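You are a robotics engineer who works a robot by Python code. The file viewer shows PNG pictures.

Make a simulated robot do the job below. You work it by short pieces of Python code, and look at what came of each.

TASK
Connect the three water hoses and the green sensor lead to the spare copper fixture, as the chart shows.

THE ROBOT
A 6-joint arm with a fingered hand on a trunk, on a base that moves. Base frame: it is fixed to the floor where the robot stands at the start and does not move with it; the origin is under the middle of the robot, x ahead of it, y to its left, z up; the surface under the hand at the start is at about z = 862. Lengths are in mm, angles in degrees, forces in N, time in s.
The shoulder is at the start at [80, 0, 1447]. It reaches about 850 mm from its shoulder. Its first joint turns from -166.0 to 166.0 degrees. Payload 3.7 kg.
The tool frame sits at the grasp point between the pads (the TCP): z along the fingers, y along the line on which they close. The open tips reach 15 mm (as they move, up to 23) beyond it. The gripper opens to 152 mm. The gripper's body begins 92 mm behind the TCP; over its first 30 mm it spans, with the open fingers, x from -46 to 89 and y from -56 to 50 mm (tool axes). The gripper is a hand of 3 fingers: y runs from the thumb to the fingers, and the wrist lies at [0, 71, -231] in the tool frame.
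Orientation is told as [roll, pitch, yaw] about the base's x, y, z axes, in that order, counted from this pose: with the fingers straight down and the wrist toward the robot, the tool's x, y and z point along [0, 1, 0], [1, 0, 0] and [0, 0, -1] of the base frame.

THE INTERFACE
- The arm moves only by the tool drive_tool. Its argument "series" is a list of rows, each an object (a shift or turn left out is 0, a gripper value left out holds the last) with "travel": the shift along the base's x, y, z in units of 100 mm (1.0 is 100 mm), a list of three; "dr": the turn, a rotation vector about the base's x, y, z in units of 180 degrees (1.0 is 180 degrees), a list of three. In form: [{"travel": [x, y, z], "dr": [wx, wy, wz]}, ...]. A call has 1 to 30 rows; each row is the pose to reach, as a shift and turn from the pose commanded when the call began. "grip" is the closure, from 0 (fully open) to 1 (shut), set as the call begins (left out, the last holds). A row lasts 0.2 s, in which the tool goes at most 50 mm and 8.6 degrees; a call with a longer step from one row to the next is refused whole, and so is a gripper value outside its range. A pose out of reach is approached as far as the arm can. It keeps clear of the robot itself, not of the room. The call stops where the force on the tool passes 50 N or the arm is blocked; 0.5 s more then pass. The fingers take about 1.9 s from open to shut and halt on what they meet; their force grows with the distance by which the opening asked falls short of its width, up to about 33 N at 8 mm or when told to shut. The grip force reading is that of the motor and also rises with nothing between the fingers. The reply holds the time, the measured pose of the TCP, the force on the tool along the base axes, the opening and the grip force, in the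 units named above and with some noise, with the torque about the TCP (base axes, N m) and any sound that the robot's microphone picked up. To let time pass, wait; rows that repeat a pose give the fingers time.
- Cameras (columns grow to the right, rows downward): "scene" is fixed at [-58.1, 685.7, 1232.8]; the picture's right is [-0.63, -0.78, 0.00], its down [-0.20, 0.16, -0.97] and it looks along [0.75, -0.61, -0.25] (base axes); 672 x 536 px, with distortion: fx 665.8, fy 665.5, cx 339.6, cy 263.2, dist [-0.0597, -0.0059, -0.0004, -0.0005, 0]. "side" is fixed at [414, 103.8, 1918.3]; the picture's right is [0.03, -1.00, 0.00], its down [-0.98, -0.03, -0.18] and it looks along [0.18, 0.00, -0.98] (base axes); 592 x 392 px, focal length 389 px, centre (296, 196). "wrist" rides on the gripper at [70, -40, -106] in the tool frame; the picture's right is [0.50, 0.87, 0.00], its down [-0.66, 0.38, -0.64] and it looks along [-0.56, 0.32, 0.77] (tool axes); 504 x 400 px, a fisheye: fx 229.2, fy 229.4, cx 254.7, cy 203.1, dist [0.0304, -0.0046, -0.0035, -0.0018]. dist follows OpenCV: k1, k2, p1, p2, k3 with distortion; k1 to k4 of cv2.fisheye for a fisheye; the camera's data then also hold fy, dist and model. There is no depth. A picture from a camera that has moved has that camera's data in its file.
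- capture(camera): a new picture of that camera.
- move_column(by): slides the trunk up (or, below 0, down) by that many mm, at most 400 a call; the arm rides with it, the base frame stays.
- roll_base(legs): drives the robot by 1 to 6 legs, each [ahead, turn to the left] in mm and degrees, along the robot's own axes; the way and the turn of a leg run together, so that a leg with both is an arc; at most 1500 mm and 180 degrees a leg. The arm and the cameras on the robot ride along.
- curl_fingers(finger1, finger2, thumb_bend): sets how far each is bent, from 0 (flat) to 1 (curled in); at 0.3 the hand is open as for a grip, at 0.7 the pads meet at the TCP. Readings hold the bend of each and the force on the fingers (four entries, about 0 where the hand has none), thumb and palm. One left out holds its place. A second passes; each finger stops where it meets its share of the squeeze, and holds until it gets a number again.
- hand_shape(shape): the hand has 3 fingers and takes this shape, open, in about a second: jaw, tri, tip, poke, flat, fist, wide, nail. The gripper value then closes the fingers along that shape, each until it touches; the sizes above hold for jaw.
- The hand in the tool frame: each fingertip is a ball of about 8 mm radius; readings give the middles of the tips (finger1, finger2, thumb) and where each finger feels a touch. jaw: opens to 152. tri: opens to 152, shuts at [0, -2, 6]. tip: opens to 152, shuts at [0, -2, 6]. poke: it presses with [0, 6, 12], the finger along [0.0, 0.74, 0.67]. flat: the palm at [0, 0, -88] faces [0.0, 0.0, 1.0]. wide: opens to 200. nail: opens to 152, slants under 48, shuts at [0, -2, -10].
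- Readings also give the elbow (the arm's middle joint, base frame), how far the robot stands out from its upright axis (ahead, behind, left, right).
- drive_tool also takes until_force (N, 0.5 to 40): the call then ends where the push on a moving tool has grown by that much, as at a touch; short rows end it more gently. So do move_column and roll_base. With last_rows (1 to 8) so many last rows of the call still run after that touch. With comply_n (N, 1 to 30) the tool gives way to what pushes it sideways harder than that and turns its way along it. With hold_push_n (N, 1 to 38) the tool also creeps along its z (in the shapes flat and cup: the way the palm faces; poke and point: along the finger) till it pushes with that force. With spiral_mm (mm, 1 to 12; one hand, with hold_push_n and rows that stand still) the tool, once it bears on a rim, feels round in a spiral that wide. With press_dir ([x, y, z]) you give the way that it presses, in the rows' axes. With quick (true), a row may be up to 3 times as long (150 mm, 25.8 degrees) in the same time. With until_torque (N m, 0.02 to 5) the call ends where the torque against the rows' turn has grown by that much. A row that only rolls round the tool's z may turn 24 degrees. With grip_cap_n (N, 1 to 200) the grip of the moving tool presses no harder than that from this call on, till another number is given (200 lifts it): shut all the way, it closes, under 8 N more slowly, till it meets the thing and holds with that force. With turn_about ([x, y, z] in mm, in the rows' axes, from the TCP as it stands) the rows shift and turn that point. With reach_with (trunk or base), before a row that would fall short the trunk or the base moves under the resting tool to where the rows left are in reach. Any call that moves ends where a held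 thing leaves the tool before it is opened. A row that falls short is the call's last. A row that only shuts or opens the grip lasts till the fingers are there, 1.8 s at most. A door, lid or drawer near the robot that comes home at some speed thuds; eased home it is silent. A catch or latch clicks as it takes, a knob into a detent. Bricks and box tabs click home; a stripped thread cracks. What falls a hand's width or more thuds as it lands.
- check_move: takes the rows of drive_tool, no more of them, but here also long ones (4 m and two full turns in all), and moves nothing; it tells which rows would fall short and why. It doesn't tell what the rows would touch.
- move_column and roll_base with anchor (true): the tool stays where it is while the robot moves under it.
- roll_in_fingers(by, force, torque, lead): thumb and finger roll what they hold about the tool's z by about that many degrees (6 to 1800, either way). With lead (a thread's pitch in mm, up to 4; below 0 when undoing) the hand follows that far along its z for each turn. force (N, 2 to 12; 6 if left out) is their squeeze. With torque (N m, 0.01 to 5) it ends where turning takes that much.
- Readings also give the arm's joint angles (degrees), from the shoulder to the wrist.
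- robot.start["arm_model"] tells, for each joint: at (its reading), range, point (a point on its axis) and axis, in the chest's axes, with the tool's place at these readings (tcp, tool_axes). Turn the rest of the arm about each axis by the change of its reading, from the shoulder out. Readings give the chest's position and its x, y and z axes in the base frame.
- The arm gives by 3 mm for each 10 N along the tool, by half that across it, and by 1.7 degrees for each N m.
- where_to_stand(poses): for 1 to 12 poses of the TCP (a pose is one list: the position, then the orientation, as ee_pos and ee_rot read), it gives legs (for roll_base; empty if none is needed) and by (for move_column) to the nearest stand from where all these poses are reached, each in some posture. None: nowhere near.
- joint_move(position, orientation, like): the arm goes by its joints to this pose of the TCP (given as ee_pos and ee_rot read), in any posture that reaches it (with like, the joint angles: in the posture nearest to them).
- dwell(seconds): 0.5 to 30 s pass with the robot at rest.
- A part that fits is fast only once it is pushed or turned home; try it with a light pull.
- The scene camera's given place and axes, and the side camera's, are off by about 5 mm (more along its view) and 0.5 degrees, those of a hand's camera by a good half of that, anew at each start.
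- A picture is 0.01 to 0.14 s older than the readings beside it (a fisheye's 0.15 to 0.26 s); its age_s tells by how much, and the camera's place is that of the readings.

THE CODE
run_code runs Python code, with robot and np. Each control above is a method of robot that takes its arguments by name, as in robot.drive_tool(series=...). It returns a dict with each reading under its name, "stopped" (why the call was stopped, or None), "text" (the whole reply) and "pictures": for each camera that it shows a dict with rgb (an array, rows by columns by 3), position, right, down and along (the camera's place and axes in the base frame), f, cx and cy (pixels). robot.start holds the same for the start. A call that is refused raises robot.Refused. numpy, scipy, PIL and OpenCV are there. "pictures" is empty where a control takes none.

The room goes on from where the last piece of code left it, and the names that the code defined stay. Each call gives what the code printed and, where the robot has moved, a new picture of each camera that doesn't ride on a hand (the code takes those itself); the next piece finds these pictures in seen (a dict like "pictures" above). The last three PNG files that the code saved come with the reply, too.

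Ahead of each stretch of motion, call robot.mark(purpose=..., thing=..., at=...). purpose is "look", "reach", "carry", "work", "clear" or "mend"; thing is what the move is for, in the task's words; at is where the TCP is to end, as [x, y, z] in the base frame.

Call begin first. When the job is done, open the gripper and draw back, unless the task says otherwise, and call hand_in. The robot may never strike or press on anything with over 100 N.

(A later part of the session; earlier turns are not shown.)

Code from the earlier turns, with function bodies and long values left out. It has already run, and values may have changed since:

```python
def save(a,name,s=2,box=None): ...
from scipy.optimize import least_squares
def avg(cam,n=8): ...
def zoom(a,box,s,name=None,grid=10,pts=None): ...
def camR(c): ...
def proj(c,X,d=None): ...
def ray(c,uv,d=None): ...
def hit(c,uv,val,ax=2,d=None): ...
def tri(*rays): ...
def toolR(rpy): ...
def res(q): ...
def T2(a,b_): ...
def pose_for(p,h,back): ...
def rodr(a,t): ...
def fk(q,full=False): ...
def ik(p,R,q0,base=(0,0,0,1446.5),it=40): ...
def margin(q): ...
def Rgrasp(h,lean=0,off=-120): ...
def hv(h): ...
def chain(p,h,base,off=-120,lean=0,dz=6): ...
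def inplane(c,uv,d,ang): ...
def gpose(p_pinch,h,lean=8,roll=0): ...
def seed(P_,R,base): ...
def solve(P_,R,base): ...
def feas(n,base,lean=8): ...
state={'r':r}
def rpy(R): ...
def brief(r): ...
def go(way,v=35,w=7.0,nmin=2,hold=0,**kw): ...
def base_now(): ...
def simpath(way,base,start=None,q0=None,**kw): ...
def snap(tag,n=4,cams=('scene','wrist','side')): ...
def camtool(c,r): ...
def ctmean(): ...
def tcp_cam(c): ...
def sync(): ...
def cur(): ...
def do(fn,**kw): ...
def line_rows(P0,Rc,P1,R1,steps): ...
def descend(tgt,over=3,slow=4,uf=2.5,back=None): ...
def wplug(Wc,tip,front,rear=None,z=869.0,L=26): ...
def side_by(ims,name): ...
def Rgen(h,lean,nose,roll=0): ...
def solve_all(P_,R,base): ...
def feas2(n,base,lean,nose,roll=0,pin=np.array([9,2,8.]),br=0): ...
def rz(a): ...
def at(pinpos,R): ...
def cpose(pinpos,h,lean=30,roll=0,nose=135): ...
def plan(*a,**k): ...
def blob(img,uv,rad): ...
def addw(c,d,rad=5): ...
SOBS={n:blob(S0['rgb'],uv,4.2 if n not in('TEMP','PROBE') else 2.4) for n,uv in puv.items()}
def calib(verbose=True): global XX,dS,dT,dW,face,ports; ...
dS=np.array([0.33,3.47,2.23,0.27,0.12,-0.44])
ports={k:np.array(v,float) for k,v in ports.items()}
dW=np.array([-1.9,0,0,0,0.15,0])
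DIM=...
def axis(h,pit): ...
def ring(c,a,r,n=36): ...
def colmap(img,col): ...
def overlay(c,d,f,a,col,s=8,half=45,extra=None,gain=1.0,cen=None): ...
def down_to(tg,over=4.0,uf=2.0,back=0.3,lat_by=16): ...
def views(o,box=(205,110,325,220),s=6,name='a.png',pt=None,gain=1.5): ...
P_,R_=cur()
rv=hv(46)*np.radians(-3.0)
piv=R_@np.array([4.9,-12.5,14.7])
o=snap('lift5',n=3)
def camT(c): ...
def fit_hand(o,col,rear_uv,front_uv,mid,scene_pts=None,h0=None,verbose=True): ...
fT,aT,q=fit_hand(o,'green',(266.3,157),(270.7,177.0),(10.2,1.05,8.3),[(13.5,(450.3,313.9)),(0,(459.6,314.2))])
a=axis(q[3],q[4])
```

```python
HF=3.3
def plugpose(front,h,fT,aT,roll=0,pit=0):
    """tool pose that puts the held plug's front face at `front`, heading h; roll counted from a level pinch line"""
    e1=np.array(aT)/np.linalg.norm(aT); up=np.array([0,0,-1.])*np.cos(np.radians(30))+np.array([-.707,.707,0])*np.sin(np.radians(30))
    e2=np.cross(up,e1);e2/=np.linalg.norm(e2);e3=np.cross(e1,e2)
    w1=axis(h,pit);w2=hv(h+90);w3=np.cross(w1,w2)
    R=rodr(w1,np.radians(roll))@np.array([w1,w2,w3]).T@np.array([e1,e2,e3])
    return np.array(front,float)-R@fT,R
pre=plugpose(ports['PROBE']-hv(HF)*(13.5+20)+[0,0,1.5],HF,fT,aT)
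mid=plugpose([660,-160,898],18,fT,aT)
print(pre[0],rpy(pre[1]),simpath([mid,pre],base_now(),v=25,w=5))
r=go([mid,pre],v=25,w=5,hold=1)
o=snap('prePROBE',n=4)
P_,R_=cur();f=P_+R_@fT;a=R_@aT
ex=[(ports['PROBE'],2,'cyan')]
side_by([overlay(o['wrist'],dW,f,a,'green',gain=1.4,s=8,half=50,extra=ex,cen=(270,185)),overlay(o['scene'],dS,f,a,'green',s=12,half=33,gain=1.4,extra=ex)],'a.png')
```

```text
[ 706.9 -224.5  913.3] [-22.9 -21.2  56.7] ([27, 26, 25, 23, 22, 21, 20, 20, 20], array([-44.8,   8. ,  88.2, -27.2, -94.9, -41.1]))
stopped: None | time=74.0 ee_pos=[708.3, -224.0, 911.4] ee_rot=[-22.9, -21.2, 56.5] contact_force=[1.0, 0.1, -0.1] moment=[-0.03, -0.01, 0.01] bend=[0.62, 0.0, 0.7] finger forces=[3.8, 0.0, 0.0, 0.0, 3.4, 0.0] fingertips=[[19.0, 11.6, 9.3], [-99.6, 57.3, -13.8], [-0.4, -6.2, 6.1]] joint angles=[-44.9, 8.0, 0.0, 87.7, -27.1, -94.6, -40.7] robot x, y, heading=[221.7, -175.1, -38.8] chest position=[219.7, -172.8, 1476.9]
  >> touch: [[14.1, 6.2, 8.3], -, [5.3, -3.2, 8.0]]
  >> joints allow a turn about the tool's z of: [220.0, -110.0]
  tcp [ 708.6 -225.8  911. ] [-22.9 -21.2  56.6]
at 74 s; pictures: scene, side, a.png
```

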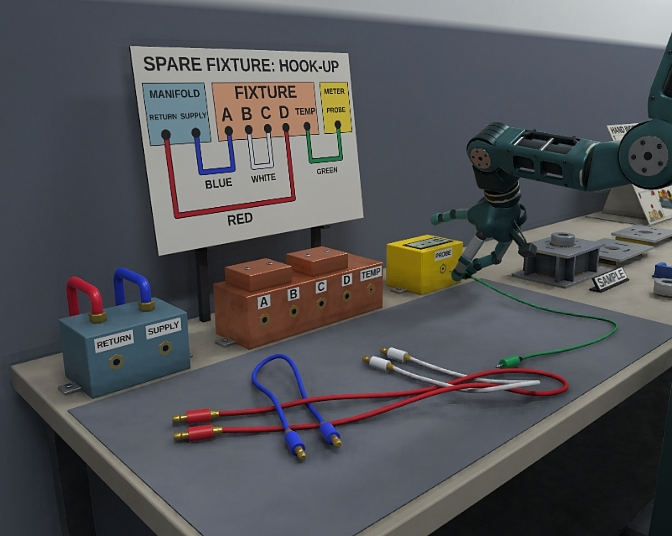

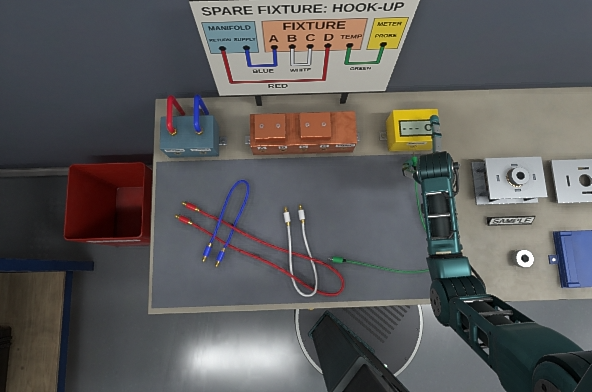

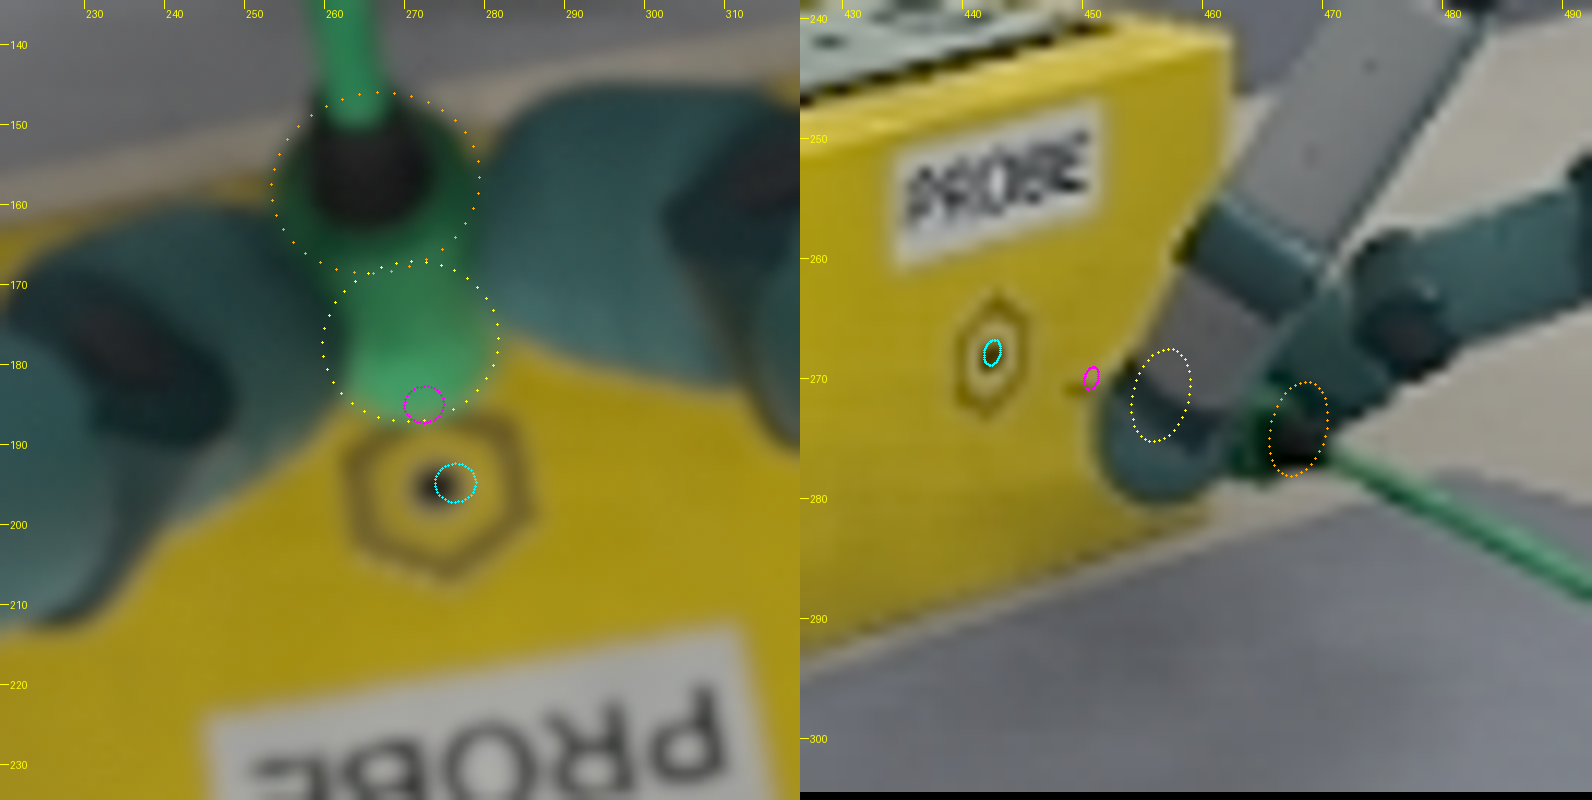

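```python
def locate(o,n,col,fT,aT,wuv,tip_px=None,prior=(-3,0,1)):
    D=DIM[col];c=o['wrist'];P_,R_=tcp_cam(c);f=P_+R_@fT;a=R_@aT;T=f+a*D['n']
    def res(P):
        off=ports[n]-P
        R=[(proj(c,P,dW)[0]-wuv)/.4,(P-ports[n]-prior)/np.array([3,4,2.5])]
        if tip_px is not None: R.append((proj(o['scene'],T+off,dS)[0]-tip_px)/.5)
        return np.concatenate(R)
    s=least_squares(res,ports[n]); P=s.x; e=P-T
    print('port',P,'vs map',P-ports[n],'ahead %.1f left %.1f up %.1f'%(e@hv(HF),e@hv(HF+90),e[2]),'plug head %.1f pitch %.1f'%(np.degrees(np.arctan2(a[1],a[0])),np.degrees(np.arcsin(a[2]))),s.fun.round(1))
    return P,e
wuv=blob(o['wrist']['rgb'],(273.8,195.3),4);print(wuv)
P,e=locate(o,'PROBE','green',fT,aT,wuv)
P,e=locate(o,'PROBE','green',fT,aT,wuv,(448.6,271))
zoom(o['scene']['rgb'],(436,258,462,282),30,'a.png',grid=2)
```

```text
[274.1 195.4]
port [ 749.6 -216.   900. ] vs map [-2.9 -2.   1.2] ahead 15.5 left -0.4 up 1.9 plug head 3.2 pitch -0.0 [ 0.  -0.   0.  -0.5  0.1]
port [ 748.9 -216.   900.3] vs map [-3.6 -2.   1.5] ahead 14.7 left -0.4 up 2.3 plug head 3.2 pitch -0.0 [ 0.   0.2 -0.2 -0.5  0.2 -0.  -0.7]
at 74 s; pictures: a.png
```

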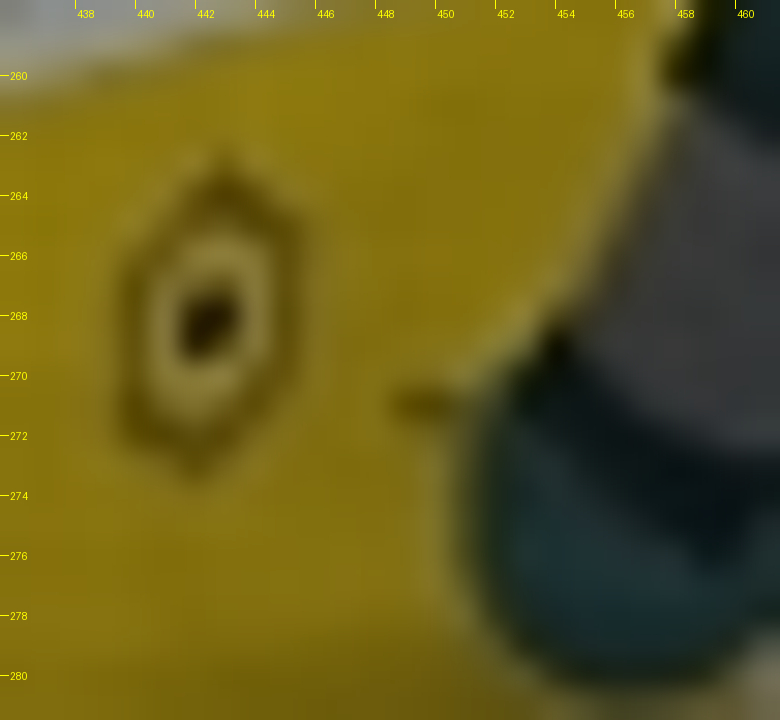

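```python
robot.mark(purpose='work',thing='green sensor lead plug into PROBE',at=[736,-224,913])
def push(left,up,steps,uf,hold=0,**kw):
    rows=[{'travel':((hv(HF+90)*left+np.array([0,0,up]))*min(1,(i+1)/2)/100+hv(HF)*s/100).tolist()} for i,s in enumerate(steps)]
    rows+=[rows[-1]]*hold
    if uf: kw['until_force']=uf
    return do('drive_tool',series=rows,**kw)
P_a=cur()[0].copy()
r=push(-0.4,1.8,[3,7,10.5]+list(np.arange(12,31,1.3)),3.0)
print('advance',(cur()[0]-P_a)@hv(HF))
o=snap('insPROBE',n=3)
def show(o,col,n,name='a.png'):
    P_,R_=tcp_cam(o['wrist']);f=P_+R_@fT;a=R_@aT
    side_by([overlay(o['wrist'],dW,f,a,col,gain=1.4,s=8,half=50,cen=(270,178)),overlay(o['scene'],dS,f,a,col,s=12,half=33,gain=1.4)],name)
show(o,'green','PROBE')
```

```text
stopped: stopped in row 14: the force on the tool changed by as much as was asked; the commanded pose now lies on the row's line, as far along as the tool got | time=77.2 ee_pos=[729.4, -224.8, 914.1] ee_rot=[-22.8, -21.1, 56.6] contact_force=[-0.8, -0.5, -0.1] moment=[0.0, 0.0, -0.01] bend=[0.62, 0.0, 0.7] finger forces=[3.3, 0.0, 0.1, 0.1, 3.2, 0.0] fingertips=[[19.0, 11.6, 9.3], [-99.6, 57.3, -13.8], [-0.7, -5.7, 5.2]] joint angles=[-44.6, 11.7, 0.0, 83.3, -27.1, -93.8, -40.7] robot x, y, heading=[221.7, -175.1, -38.8] chest position=[219.6, -172.8, 1476.9]
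  >> touch: [[14.5, 6.0, 10.3], -, [4.9, -3.2, 8.2]]
  >> joints allow a turn about the tool's z of: [220.0, -110.0]
  >> stopped in row 14: the force on the tool changed by as much as was asked; the commanded pose now lies on the row's line, as far along as the tool got
  tcp [ 728.8 -224.3  913.7] [-22.8 -21.3  56.6]
advance 20.281541842602532
at 77 s; pictures: scene, side, a.png
```

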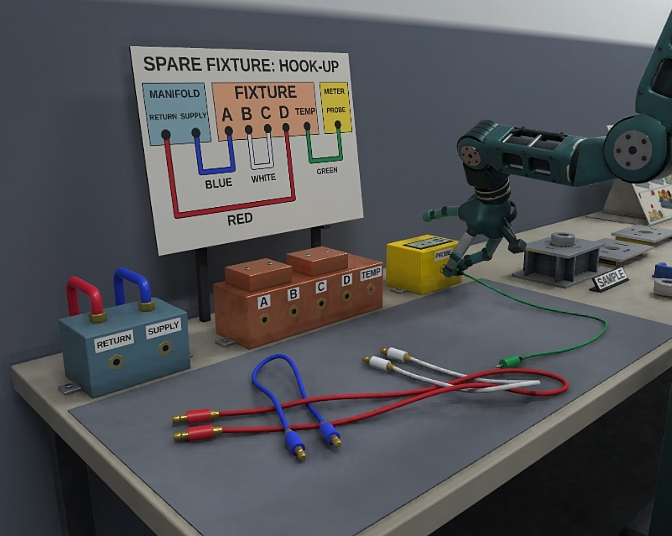

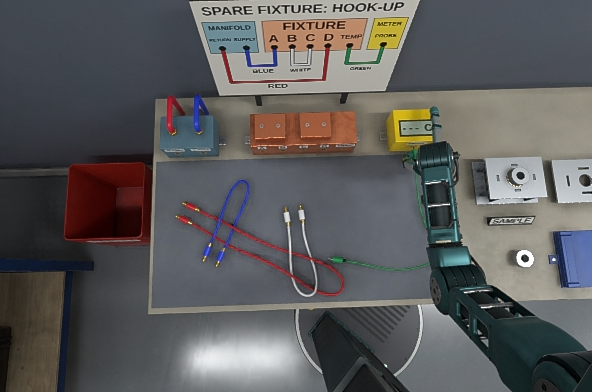

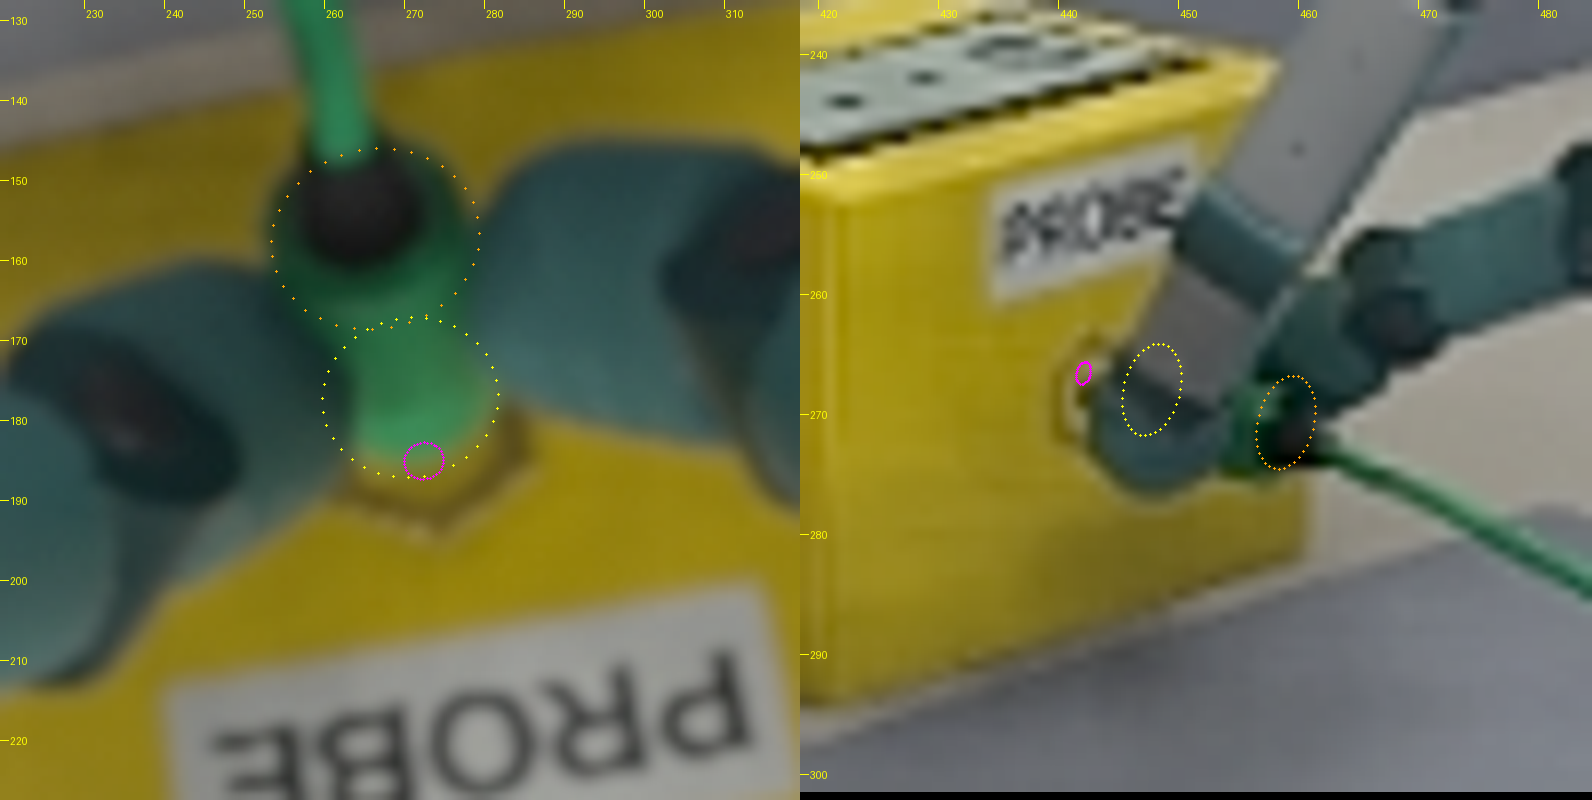

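```python
r=push(0.7,-0.3,[1,2,3,4,5],7.0,hold=3)
print('advance',(cur()[0]-P_a)@hv(HF))
o=snap('insPROBE2',n=3)
show(o,'green','PROBE')
```

```text
stopped: None | time=79.0 ee_pos=[732.6, -222.4, 916.0] ee_rot=[-22.9, -21.1, 56.6] contact_force=[-1.3, -1.4, 1.9] mean force=[-1.64, -0.83, 1.05] moment=[0.03, 0.04, 0.02] bend=[0.64, 0.0, 0.7] finger forces=[1.8, 0.1, 0.1, 0.0, 2.1, 0.1] fingertips=[[16.7, 8.6, 8.2], [-99.6, 57.3, -13.8], [-0.1, -5.1, 4.4]] joint angles=[-44.8, 12.5, 0.0, 82.3, -27.1, -93.7, -40.5] robot x, y, heading=[221.7, -175.1, -38.8] chest position=[219.1, -172.9, 1476.9]
  >> touch: [[14.8, 4.0, 12.1], -, [4.6, -6.5, 14.6]]
  >> joints allow a turn about the tool's z of: [220.0, -110.0]
  tcp [ 732.4 -222.8  914.4] [-22.8 -21.2  56.6]
advance 23.91627800253103
at 79 s; pictures: scene, side, a.png
```

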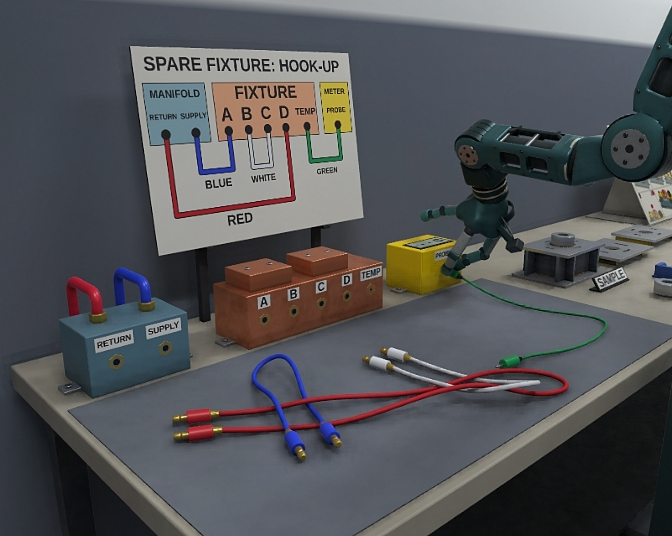

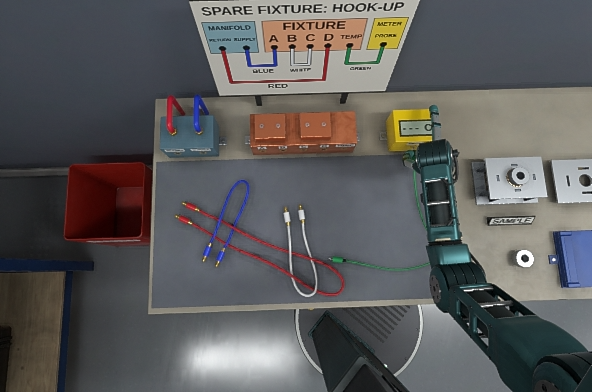

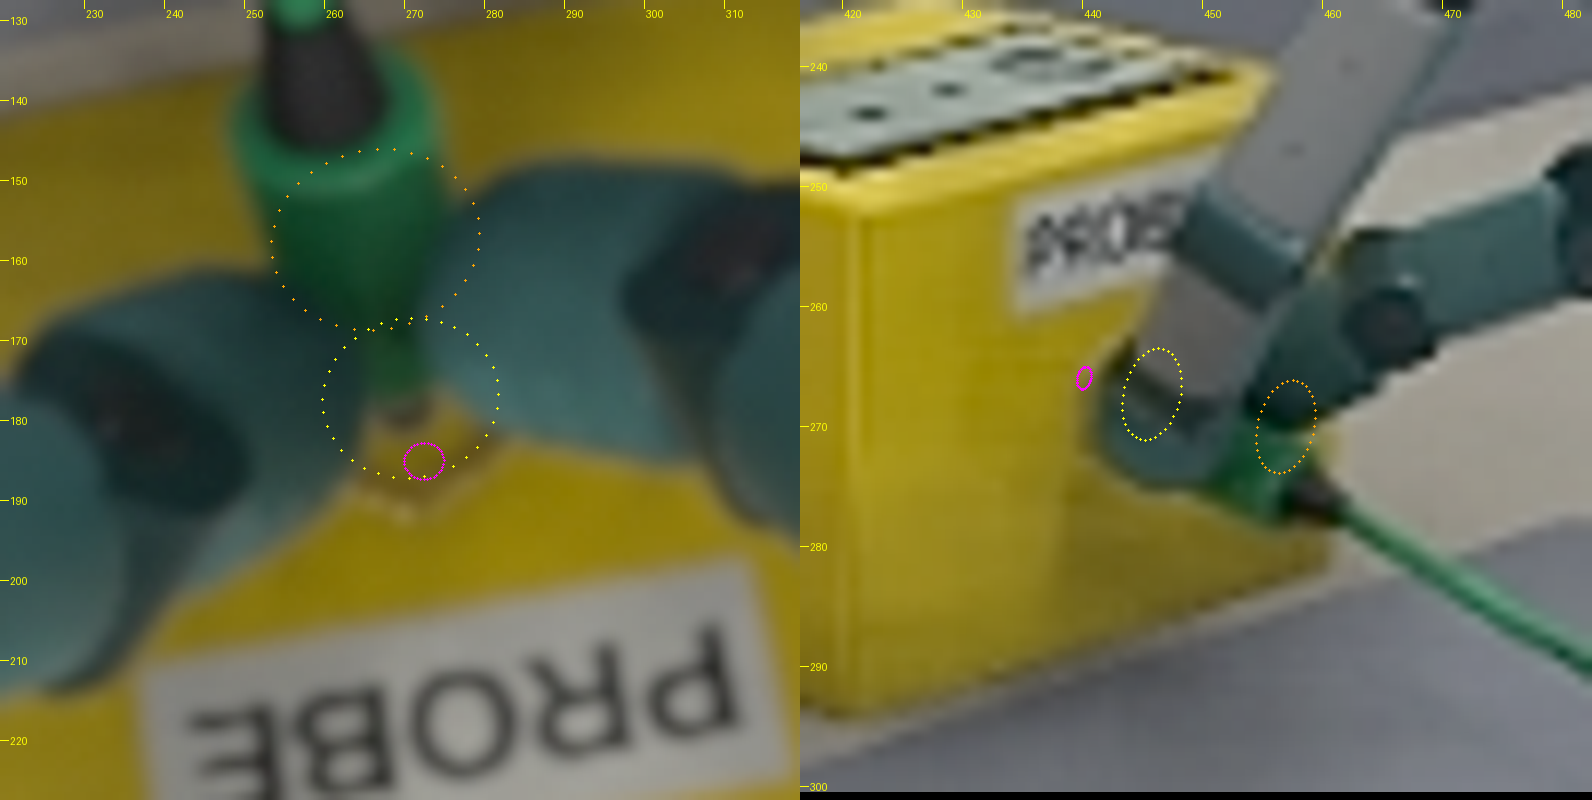

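```python
c=o['wrist']; P_,R_=tcp_cam(c)
g=lambda im,gm=1.7:(255*(im/255.)**(1/gm)).astype(np.uint8)
side_by([zoom(g(c['rgb']),(235,115,305,205),10,grid=5),zoom(g(o['scene']['rgb']),(434,255,474,290),24,grid=2)],'a.png')
hexc=(269.4,178.8)
for off in ([3.6,2,-1.5],[1,2,-1.9]):
    off=np.array(off)
    def rs(c_,uv): p,v=ray(c_,uv,dS); return p-off,v
    rear=tri(ray(c,(261,141.8),dW),rs(o['scene'],(456.0,274.7))); end=tri(ray(c,(256.8,129.5),dW),rs(o['scene'],(461.5,276.8))); pt=tri(ray(c,hexc,dW),rs(o['scene'],SOBS['PROBE']))
    d=pt[0]-rear[0]; print(rear,end,pt,d,np.linalg.norm(d),np.degrees(np.arcsin(d[2]/np.linalg.norm(d))))
zoom(g(o['side']['rgb'],1.2),(385,130,445,190),14,'b.png',grid=5)
```

```text
(array([ 716. , -217.1,  893.3]), [0.7, 0.7]) (array([ 704.5, -218.6,  892.3]), [0.2, 0.1]) (array([ 748.5, -215.3,  900. ]), [0.5, 0.5]) [32.5  1.9  6.7] 33.27516262244479 11.613389655692798
(array([ 717.8, -217. ,  893.1]), [1.6, 1.6]) (array([ 706.1, -218.3,  892.1]), [0.9, 0.8]) (array([ 750.7, -215.2,  899.8]), [0.3, 0.3]) [32.9  1.8  6.7] 33.6186971721891 11.450642311440435
at 79 s; pictures: a.png, b.png
```

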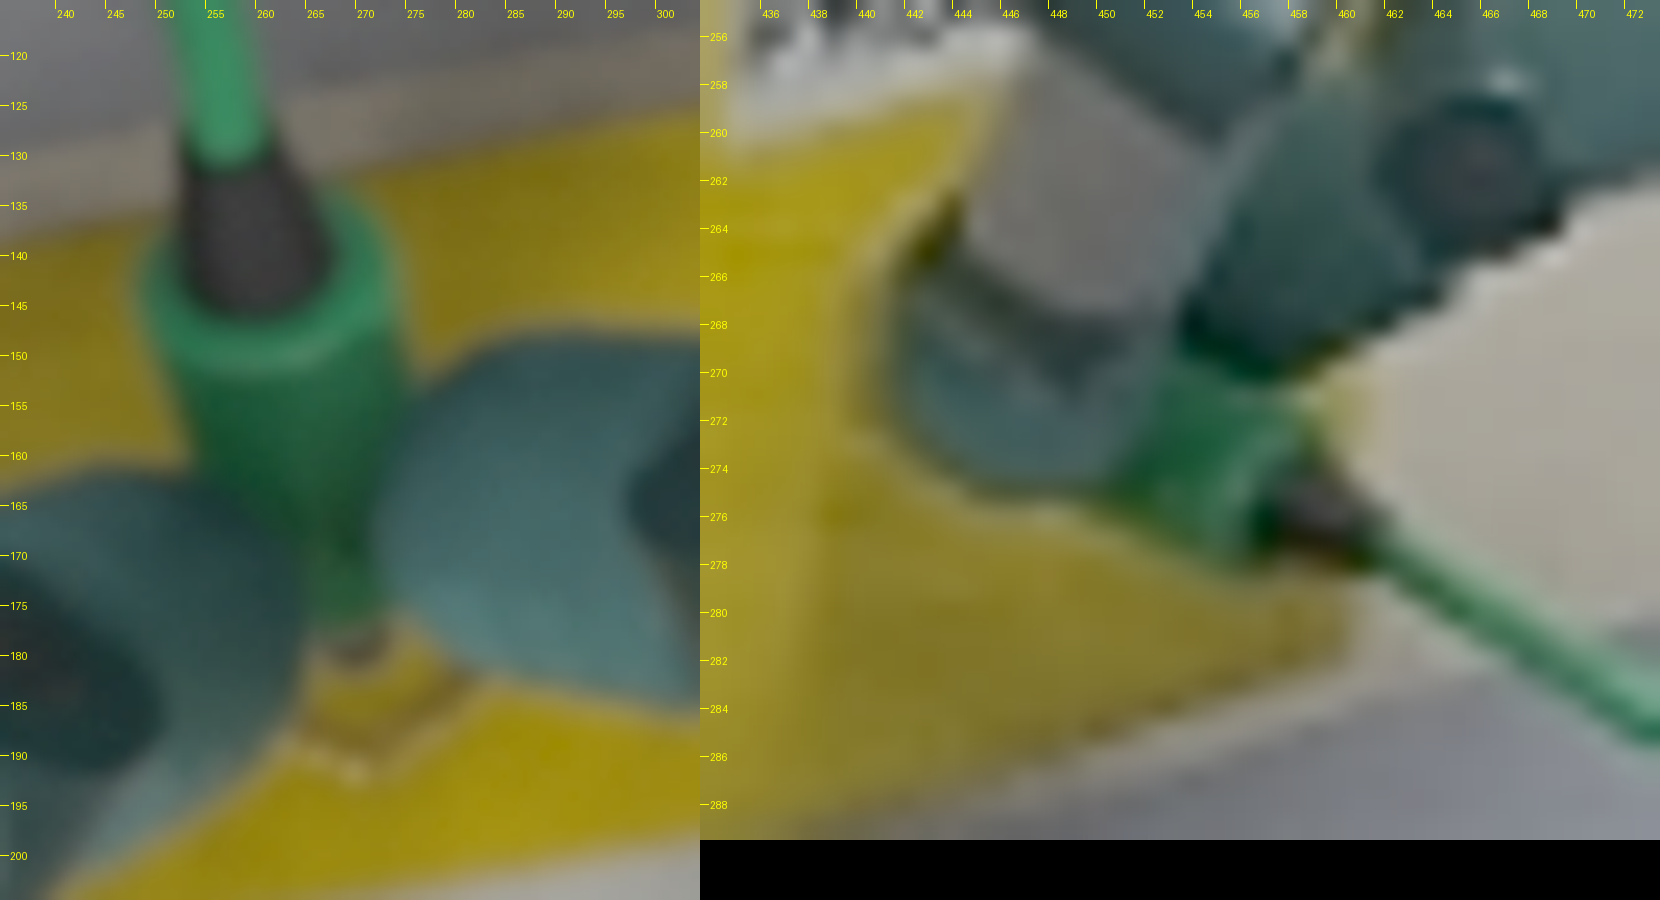

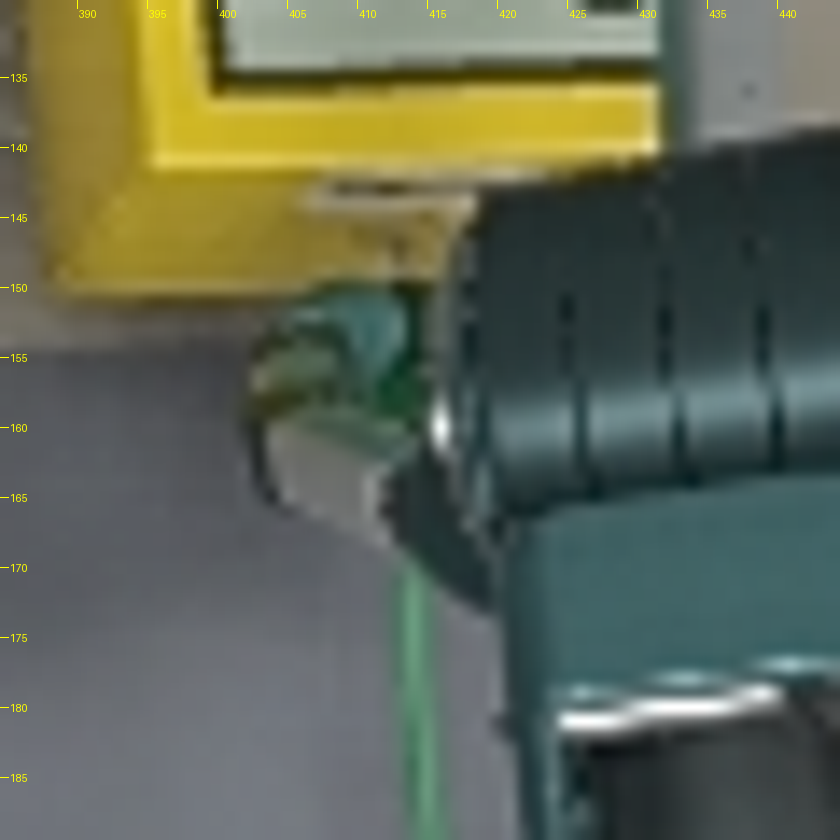

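```python
robot.mark(purpose='mend',thing='green sensor lead plug in PROBE',at=[716,-224,907])
r=do('curl_fingers',finger1=0.58,thumb_bend=0.65)
r=do('dwell',seconds=0.5)
o=snap('openPROBE',n=3)
c=o['wrist']
side_by([zoom(g(c['rgb']),(225,105,325,205),8,grid=5),zoom(g(o['scene']['rgb']),(430,250,480,300),16,grid=2)],'a.png')
```

```text
stopped: None | time=80.0 ee_pos=[734.0, -222.0, 913.2] ee_rot=[-22.9, -21.1, 56.6] contact_force=[-0.3, 0.5, 0.3] mean force=[-0.46, -0.18, 0.06] moment=[0.0, -0.03, -0.03] bend=[0.57, 0.0, 0.65] finger forces=[0.0, 0.0, 0.0, 0.1, 0.1, 0.1] fingertips=[[28.3, 16.4, 6.2], [-99.6, 57.3, -13.8], [-0.5, -18.2, 5.8]] joint angles=[-44.8, 12.5, 0.0, 82.1, -27.1, -93.6, -40.4] robot x, y, heading=[221.7, -175.1, -38.8] chest position=[219.6, -172.8, 1476.9]
  tcp [ 734.2 -223.   913.3] [-22.8 -21.2  56.7]
stopped: None | time=80.5 ee_pos=[733.9, -222.0, 913.2] ee_rot=[-22.9, -21.1, 56.6] contact_force=[-0.3, -0.3, 0.4] mean force=[0.03, 0.3, 0.13] moment=[-0.02, 0.02, 0.01] bend=[0.57, 0.0, 0.65] finger forces=[0.0, 0.0, 0.0, 0.0, 0.0, 0.0] fingertips=[[28.5, 14.7, 6.1], [-99.6, 57.3, -13.8], [-0.5, -18.2, 5.8]] joint angles=[-44.8, 12.5, 0.0, 82.1, -27.1, -93.6, -40.4] robot x, y, heading=[221.7, -175.1, -38.8] chest position=[219.6, -172.8, 1476.9]
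  tcp [ 734.  -223.   913.3] [-22.8 -21.2  56.7]
at 81 s; pictures: scene, side, a.png
```

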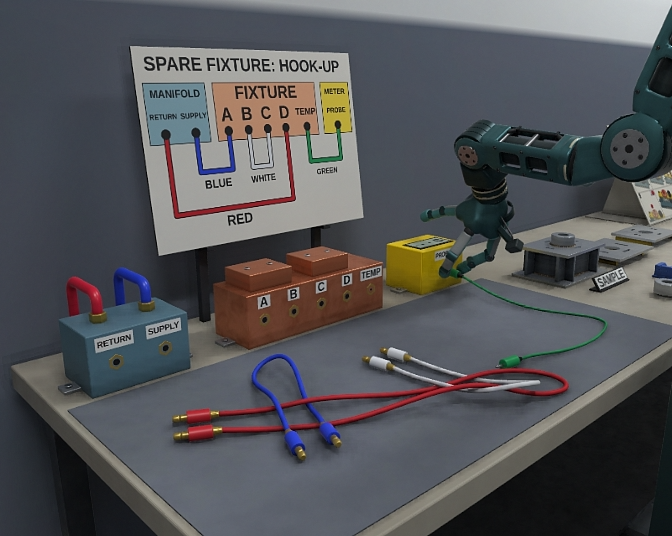

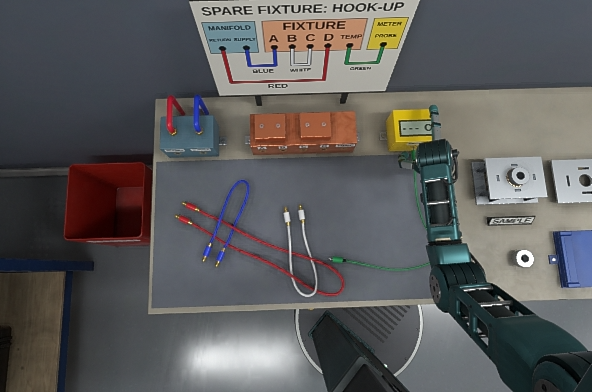

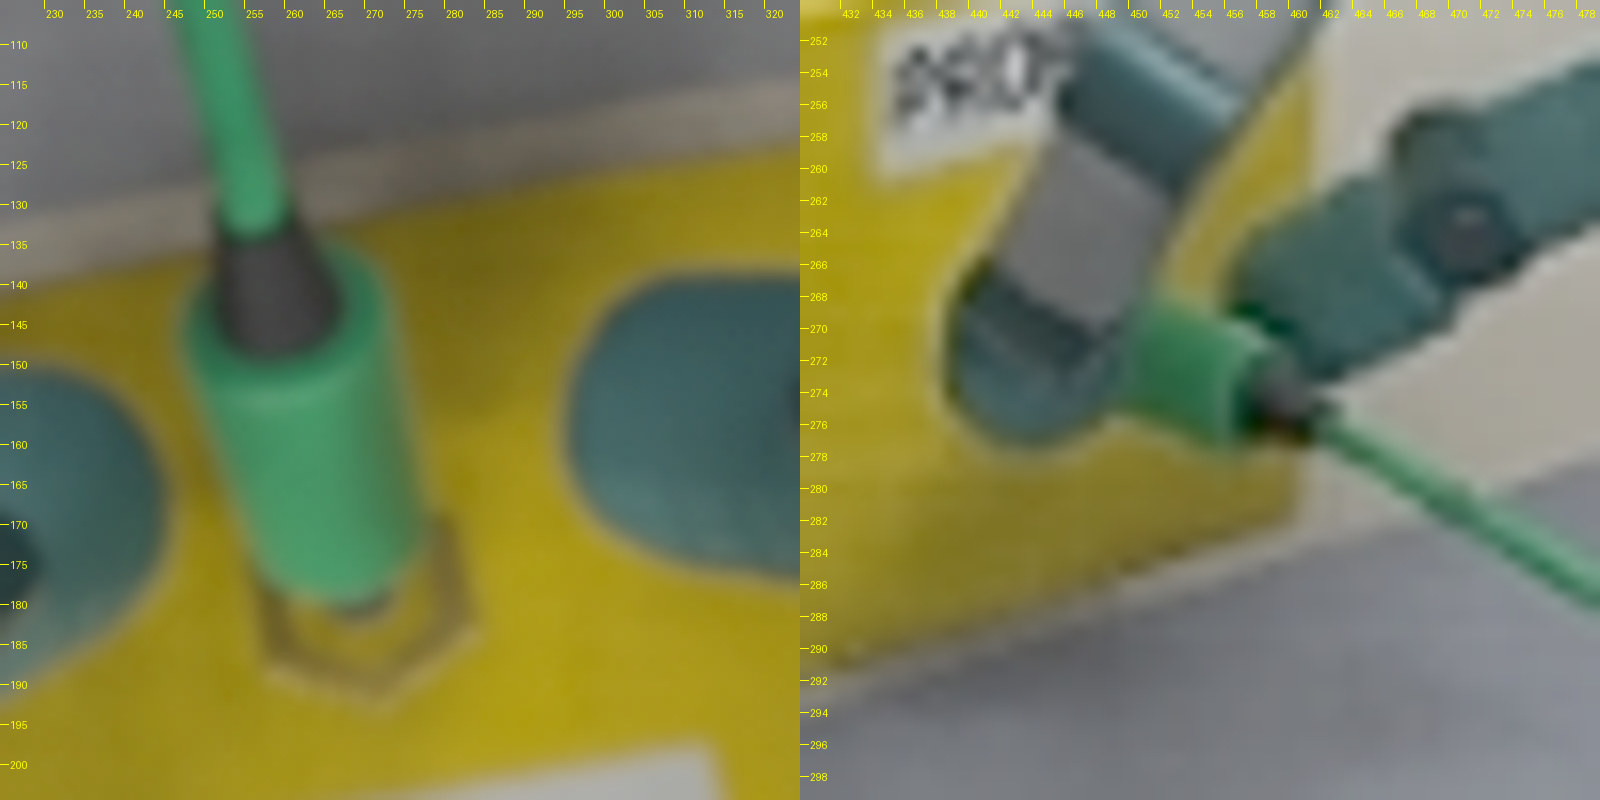

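```python
def hang_pose(o,n,col,hex_uv,rear_uv,rear_px=None,dist0=33,prior=(-3.5,-1.5,1.3)):
    c=o['wrist']
    def res(q):
        P=q[:3];a=axis(q[3],q[4]);rear=P-a*q[5];off=ports[n]-P
        R=[(proj(c,P,dW)[0]-hex_uv)/.5,(proj(c,rear,dW)[0]-rear_uv)/.5,(P-ports[n]-prior)/np.array([2,3,2]),[(q[5]-dist0)/3]]
        if rear_px is not None: R.append((proj(o['scene'],rear+off,dS)[0]-rear_px)/.5)
        return np.concatenate(R)
    s=least_squares(res,np.r_[ports[n],HF,5,dist0]);q=s.x;a=axis(q[3],q[4])
    print('port',q[:3],'head %.1f pitch %.1f rear face %.1f from the box'%tuple(q[3:]),s.fun.round(1)); return q[:3],a,q[5]
Pp,a,dist=hang_pose(o,'PROBE','green',(269.3,179.3),(259.3,145.2),(456.6,273.8))
PUSH=np.array([6.0*.707+3.9*.707,6.0*.707-3.9*.707,6.5])
P_,R_=cur()
tgt=Pp-a*(dist+8.0)
print(tgt,P_+R_@PUSH)
d=tgt-(P_+R_@PUSH)
w1=(P_+d*np.array([.6,.3,.4]),R_); w2=(P_+d,R_)
r=go([w1,w2],v=8)
o=snap('behind',n=2);views(o,name='a.png')
r=do('curl_fingers',finger1=0.69,thumb_bend=0.69)
r=do('dwell',seconds=0.5)
o=snap('behind2',n=2);views(o,name='b.png')
```

```text
port [ 748.5 -215.5  900.5] head 5.5 pitch 10.0 rear face 33.2 from the box [-0.1 -0.3  0.1  0.3 -0.3 -0.   0.2  0.1  0.4  0.8]
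[ 708.1 -219.4  893.3] [ 733.2 -217.   905.7]
stopped: None | time=81.7 ee_pos=[707.9, -225.2, 901.4] ee_rot=[-22.9, -21.1, 56.6] contact_force=[0.5, -0.3, 0.4] moment=[0.04, -0.01, 0.01] bend=[0.57, 0.0, 0.65] finger forces=[0.0, 0.0, 0.0, 0.0, 0.1, 0.0] fingertips=[[28.5, 14.7, 6.1], [-99.6, 57.3, -13.8], [-0.5, -18.2, 5.8]] joint angles=[-44.7, 8.1, 0.0, 85.3, -27.1, -92.5, -39.9] robot x, y, heading=[221.7, -175.1, -38.8] chest position=[219.4, -172.8, 1476.9]
  >> joints allow a turn about the tool's z of: [220.0, -110.0]
  tcp [ 707.4 -226.7  900.7] [-23.  -21.2  56.6]
stopped: None | time=83.0 ee_pos=[707.8, -224.8, 901.2] ee_rot=[-22.8, -21.3, 56.6] contact_force=[-0.7, 0.8, -0.3] mean force=[-0.36, 0.27, -0.01] moment=[0.0, 0.02, 0.02] bend=[0.69, 0.0, 0.69] finger forces=[4.1, 0.0, 0.0, 0.1, 1.4, 0.0] fingertips=[[9.3, 4.1, 7.2], [-99.6, 57.3, -13.8], [0.5, -11.9, 6.0]] joint angles=[-44.7, 8.2, 0.0, 85.2, -27.1, -92.5, -40.0] robot x, y, heading=[221.7, -175.1, -38.8] chest position=[219.4, -172.6, 1476.9]
  >> touch: [[3.7, 2.3, 5.2], -, [0.9, -5.0, 4.7]]
  tcp [ 707.2 -226.4  900.6] [-22.9 -21.1  56.6]
stopped: None | time=83.5 ee_pos=[708.0, -224.9, 901.1] ee_rot=[-22.9, -21.3, 56.6] contact_force=[-0.5, 0.4, -1.0] mean force=[-0.56, 0.64, 0.0] moment=[-0.01, 0.02, 0.02] bend=[0.71, 0.0, 0.69] finger forces=[3.4, 0.1, 0.0, 0.1, 1.1, 0.0] fingertips=[[7.1, 4.0, 3.9], [-99.6, 57.3, -13.8], [0.2, -9.4, 6.0]] joint angles=[-44.7, 8.2, 0.0, 85.2, -27.1, -92.4, -39.9] robot x, y, heading=[221.7, -175.1, -38.8] chest position=[219.6, -172.6, 1476.9]
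  >> touch: [[1.2, 1.4, 3.9], -, [0.5, -3.5, 2.0]]
  tcp [ 707.6 -226.3  900.6] [-22.9 -21.1  56.6]
at 84 s; pictures: scene, side, a.png, b.png
```

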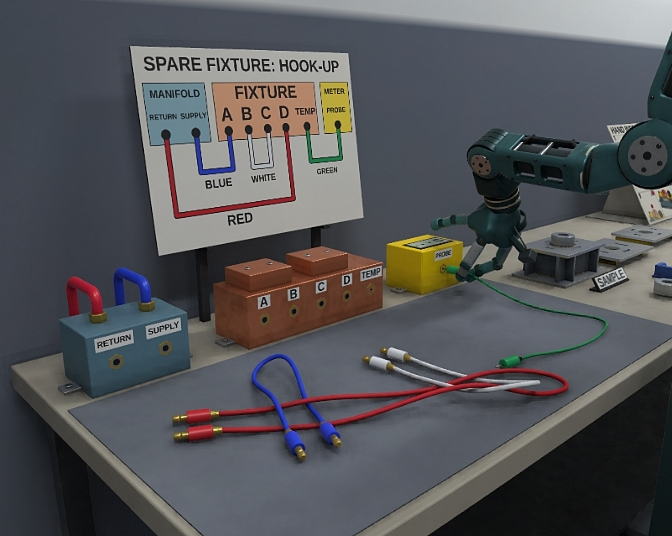

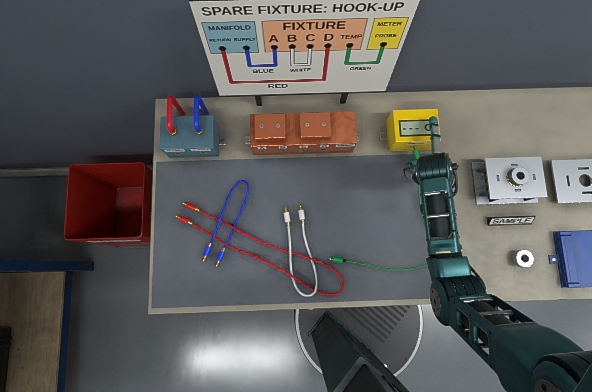

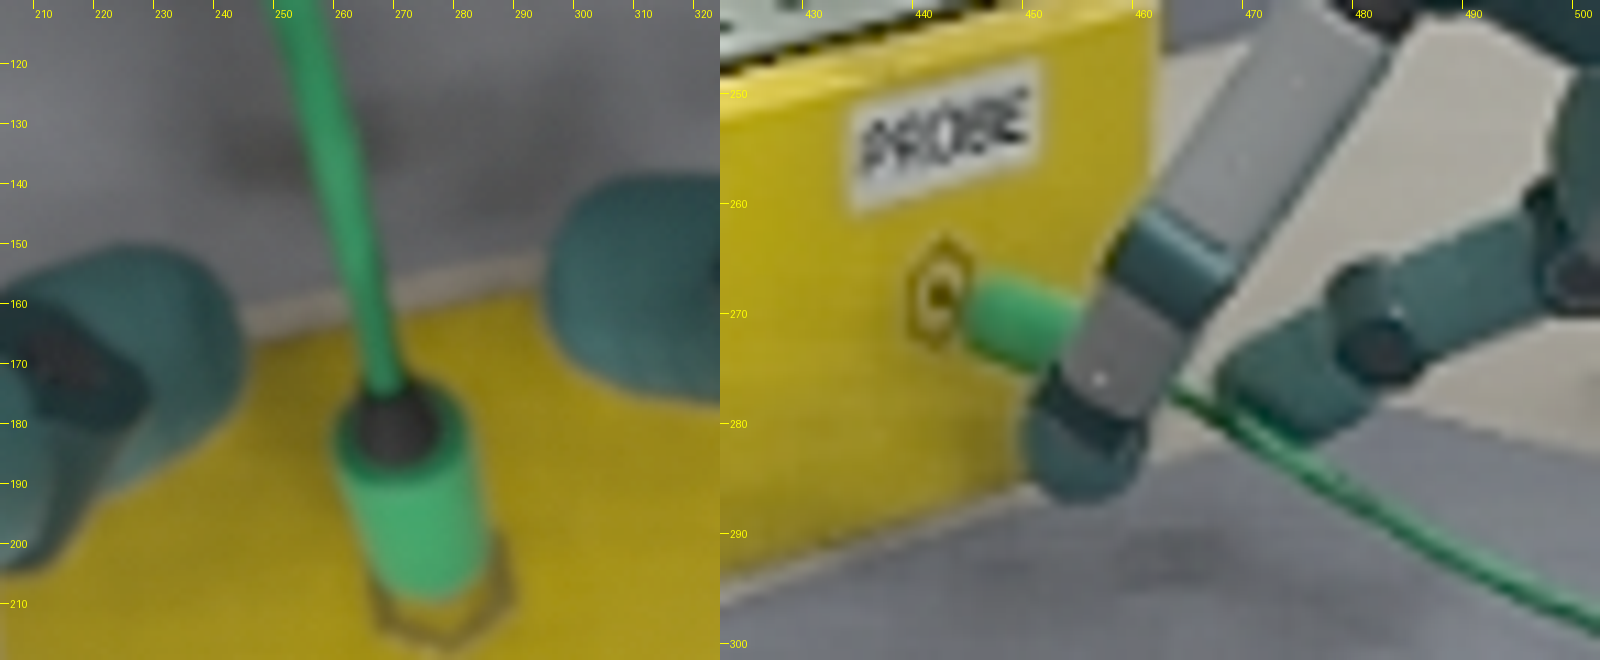

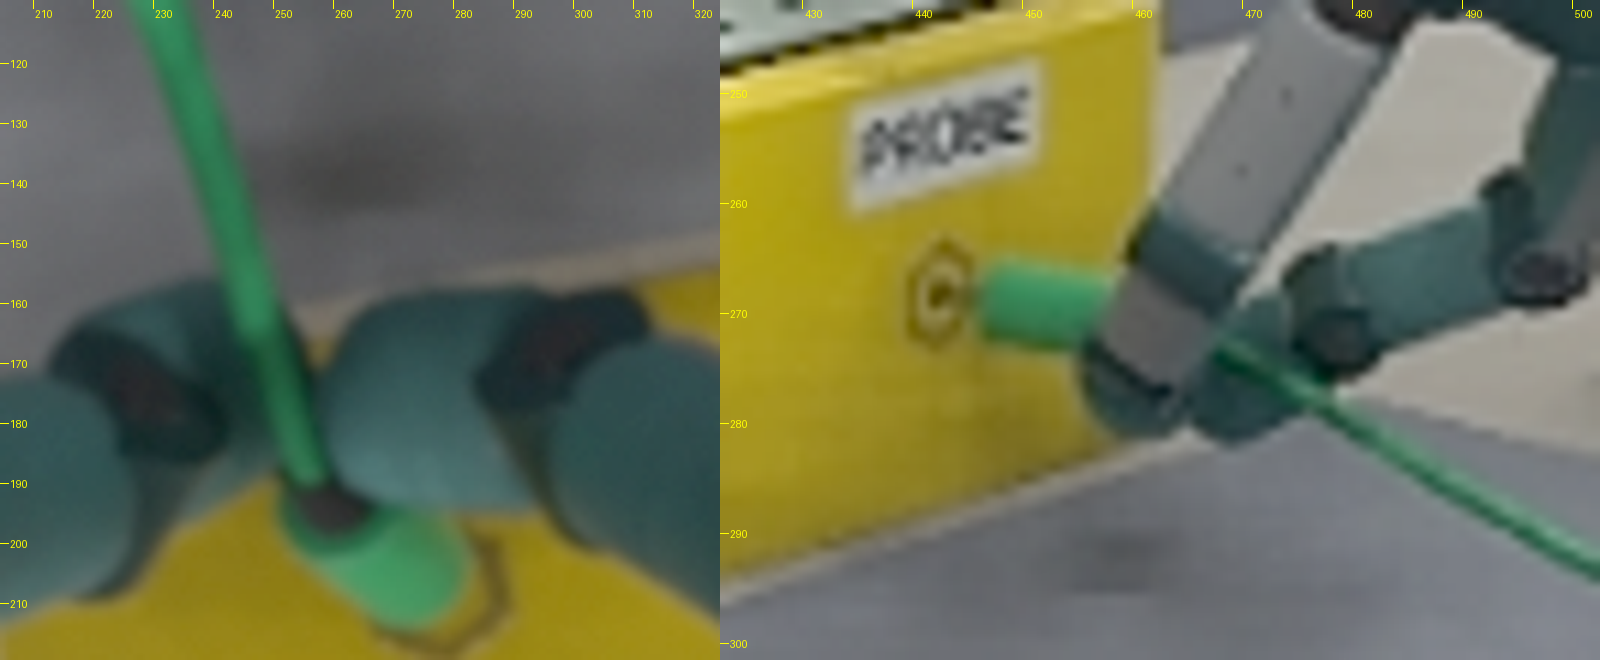

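```python
c=o['wrist']
side_by([zoom(g(c['rgb'],1.4),(225,145,310,230),10,grid=5),zoom(g(o['scene']['rgb'],1.4),(434,255,480,290),20,grid=2)],'a.png')
Pp2,a2,dist2=hang_pose(o,'PROBE','green',(276.5,207.5),(260.5,192.5),None,dist0=34)
P_,R_=tcp_cam(c)
for t in state['r']['fingertips'][::2]: 
    e=P_+R_@np.array(t)-(Pp2-a2*dist2); print('tip rel. rear face: ahead %.1f left %.1f up %.1f'%(e@a2,e@np.cross([0,0,1],a2),e[2]-(e@a2)*a2[2]))
```

```text
port [ 748.8 -216.4  899.3] head 16.4 pitch 1.3 rear face 34.0 from the box [ 0.1  0.1 -0.  -0.  -0.1 -0.3 -0.4  0. ]
tip rel. rear face: ahead -7.0 left 9.8 up -2.3
tip rel. rear face: ahead -12.2 left -3.9 up -6.3
at 84 s; pictures: a.png
```

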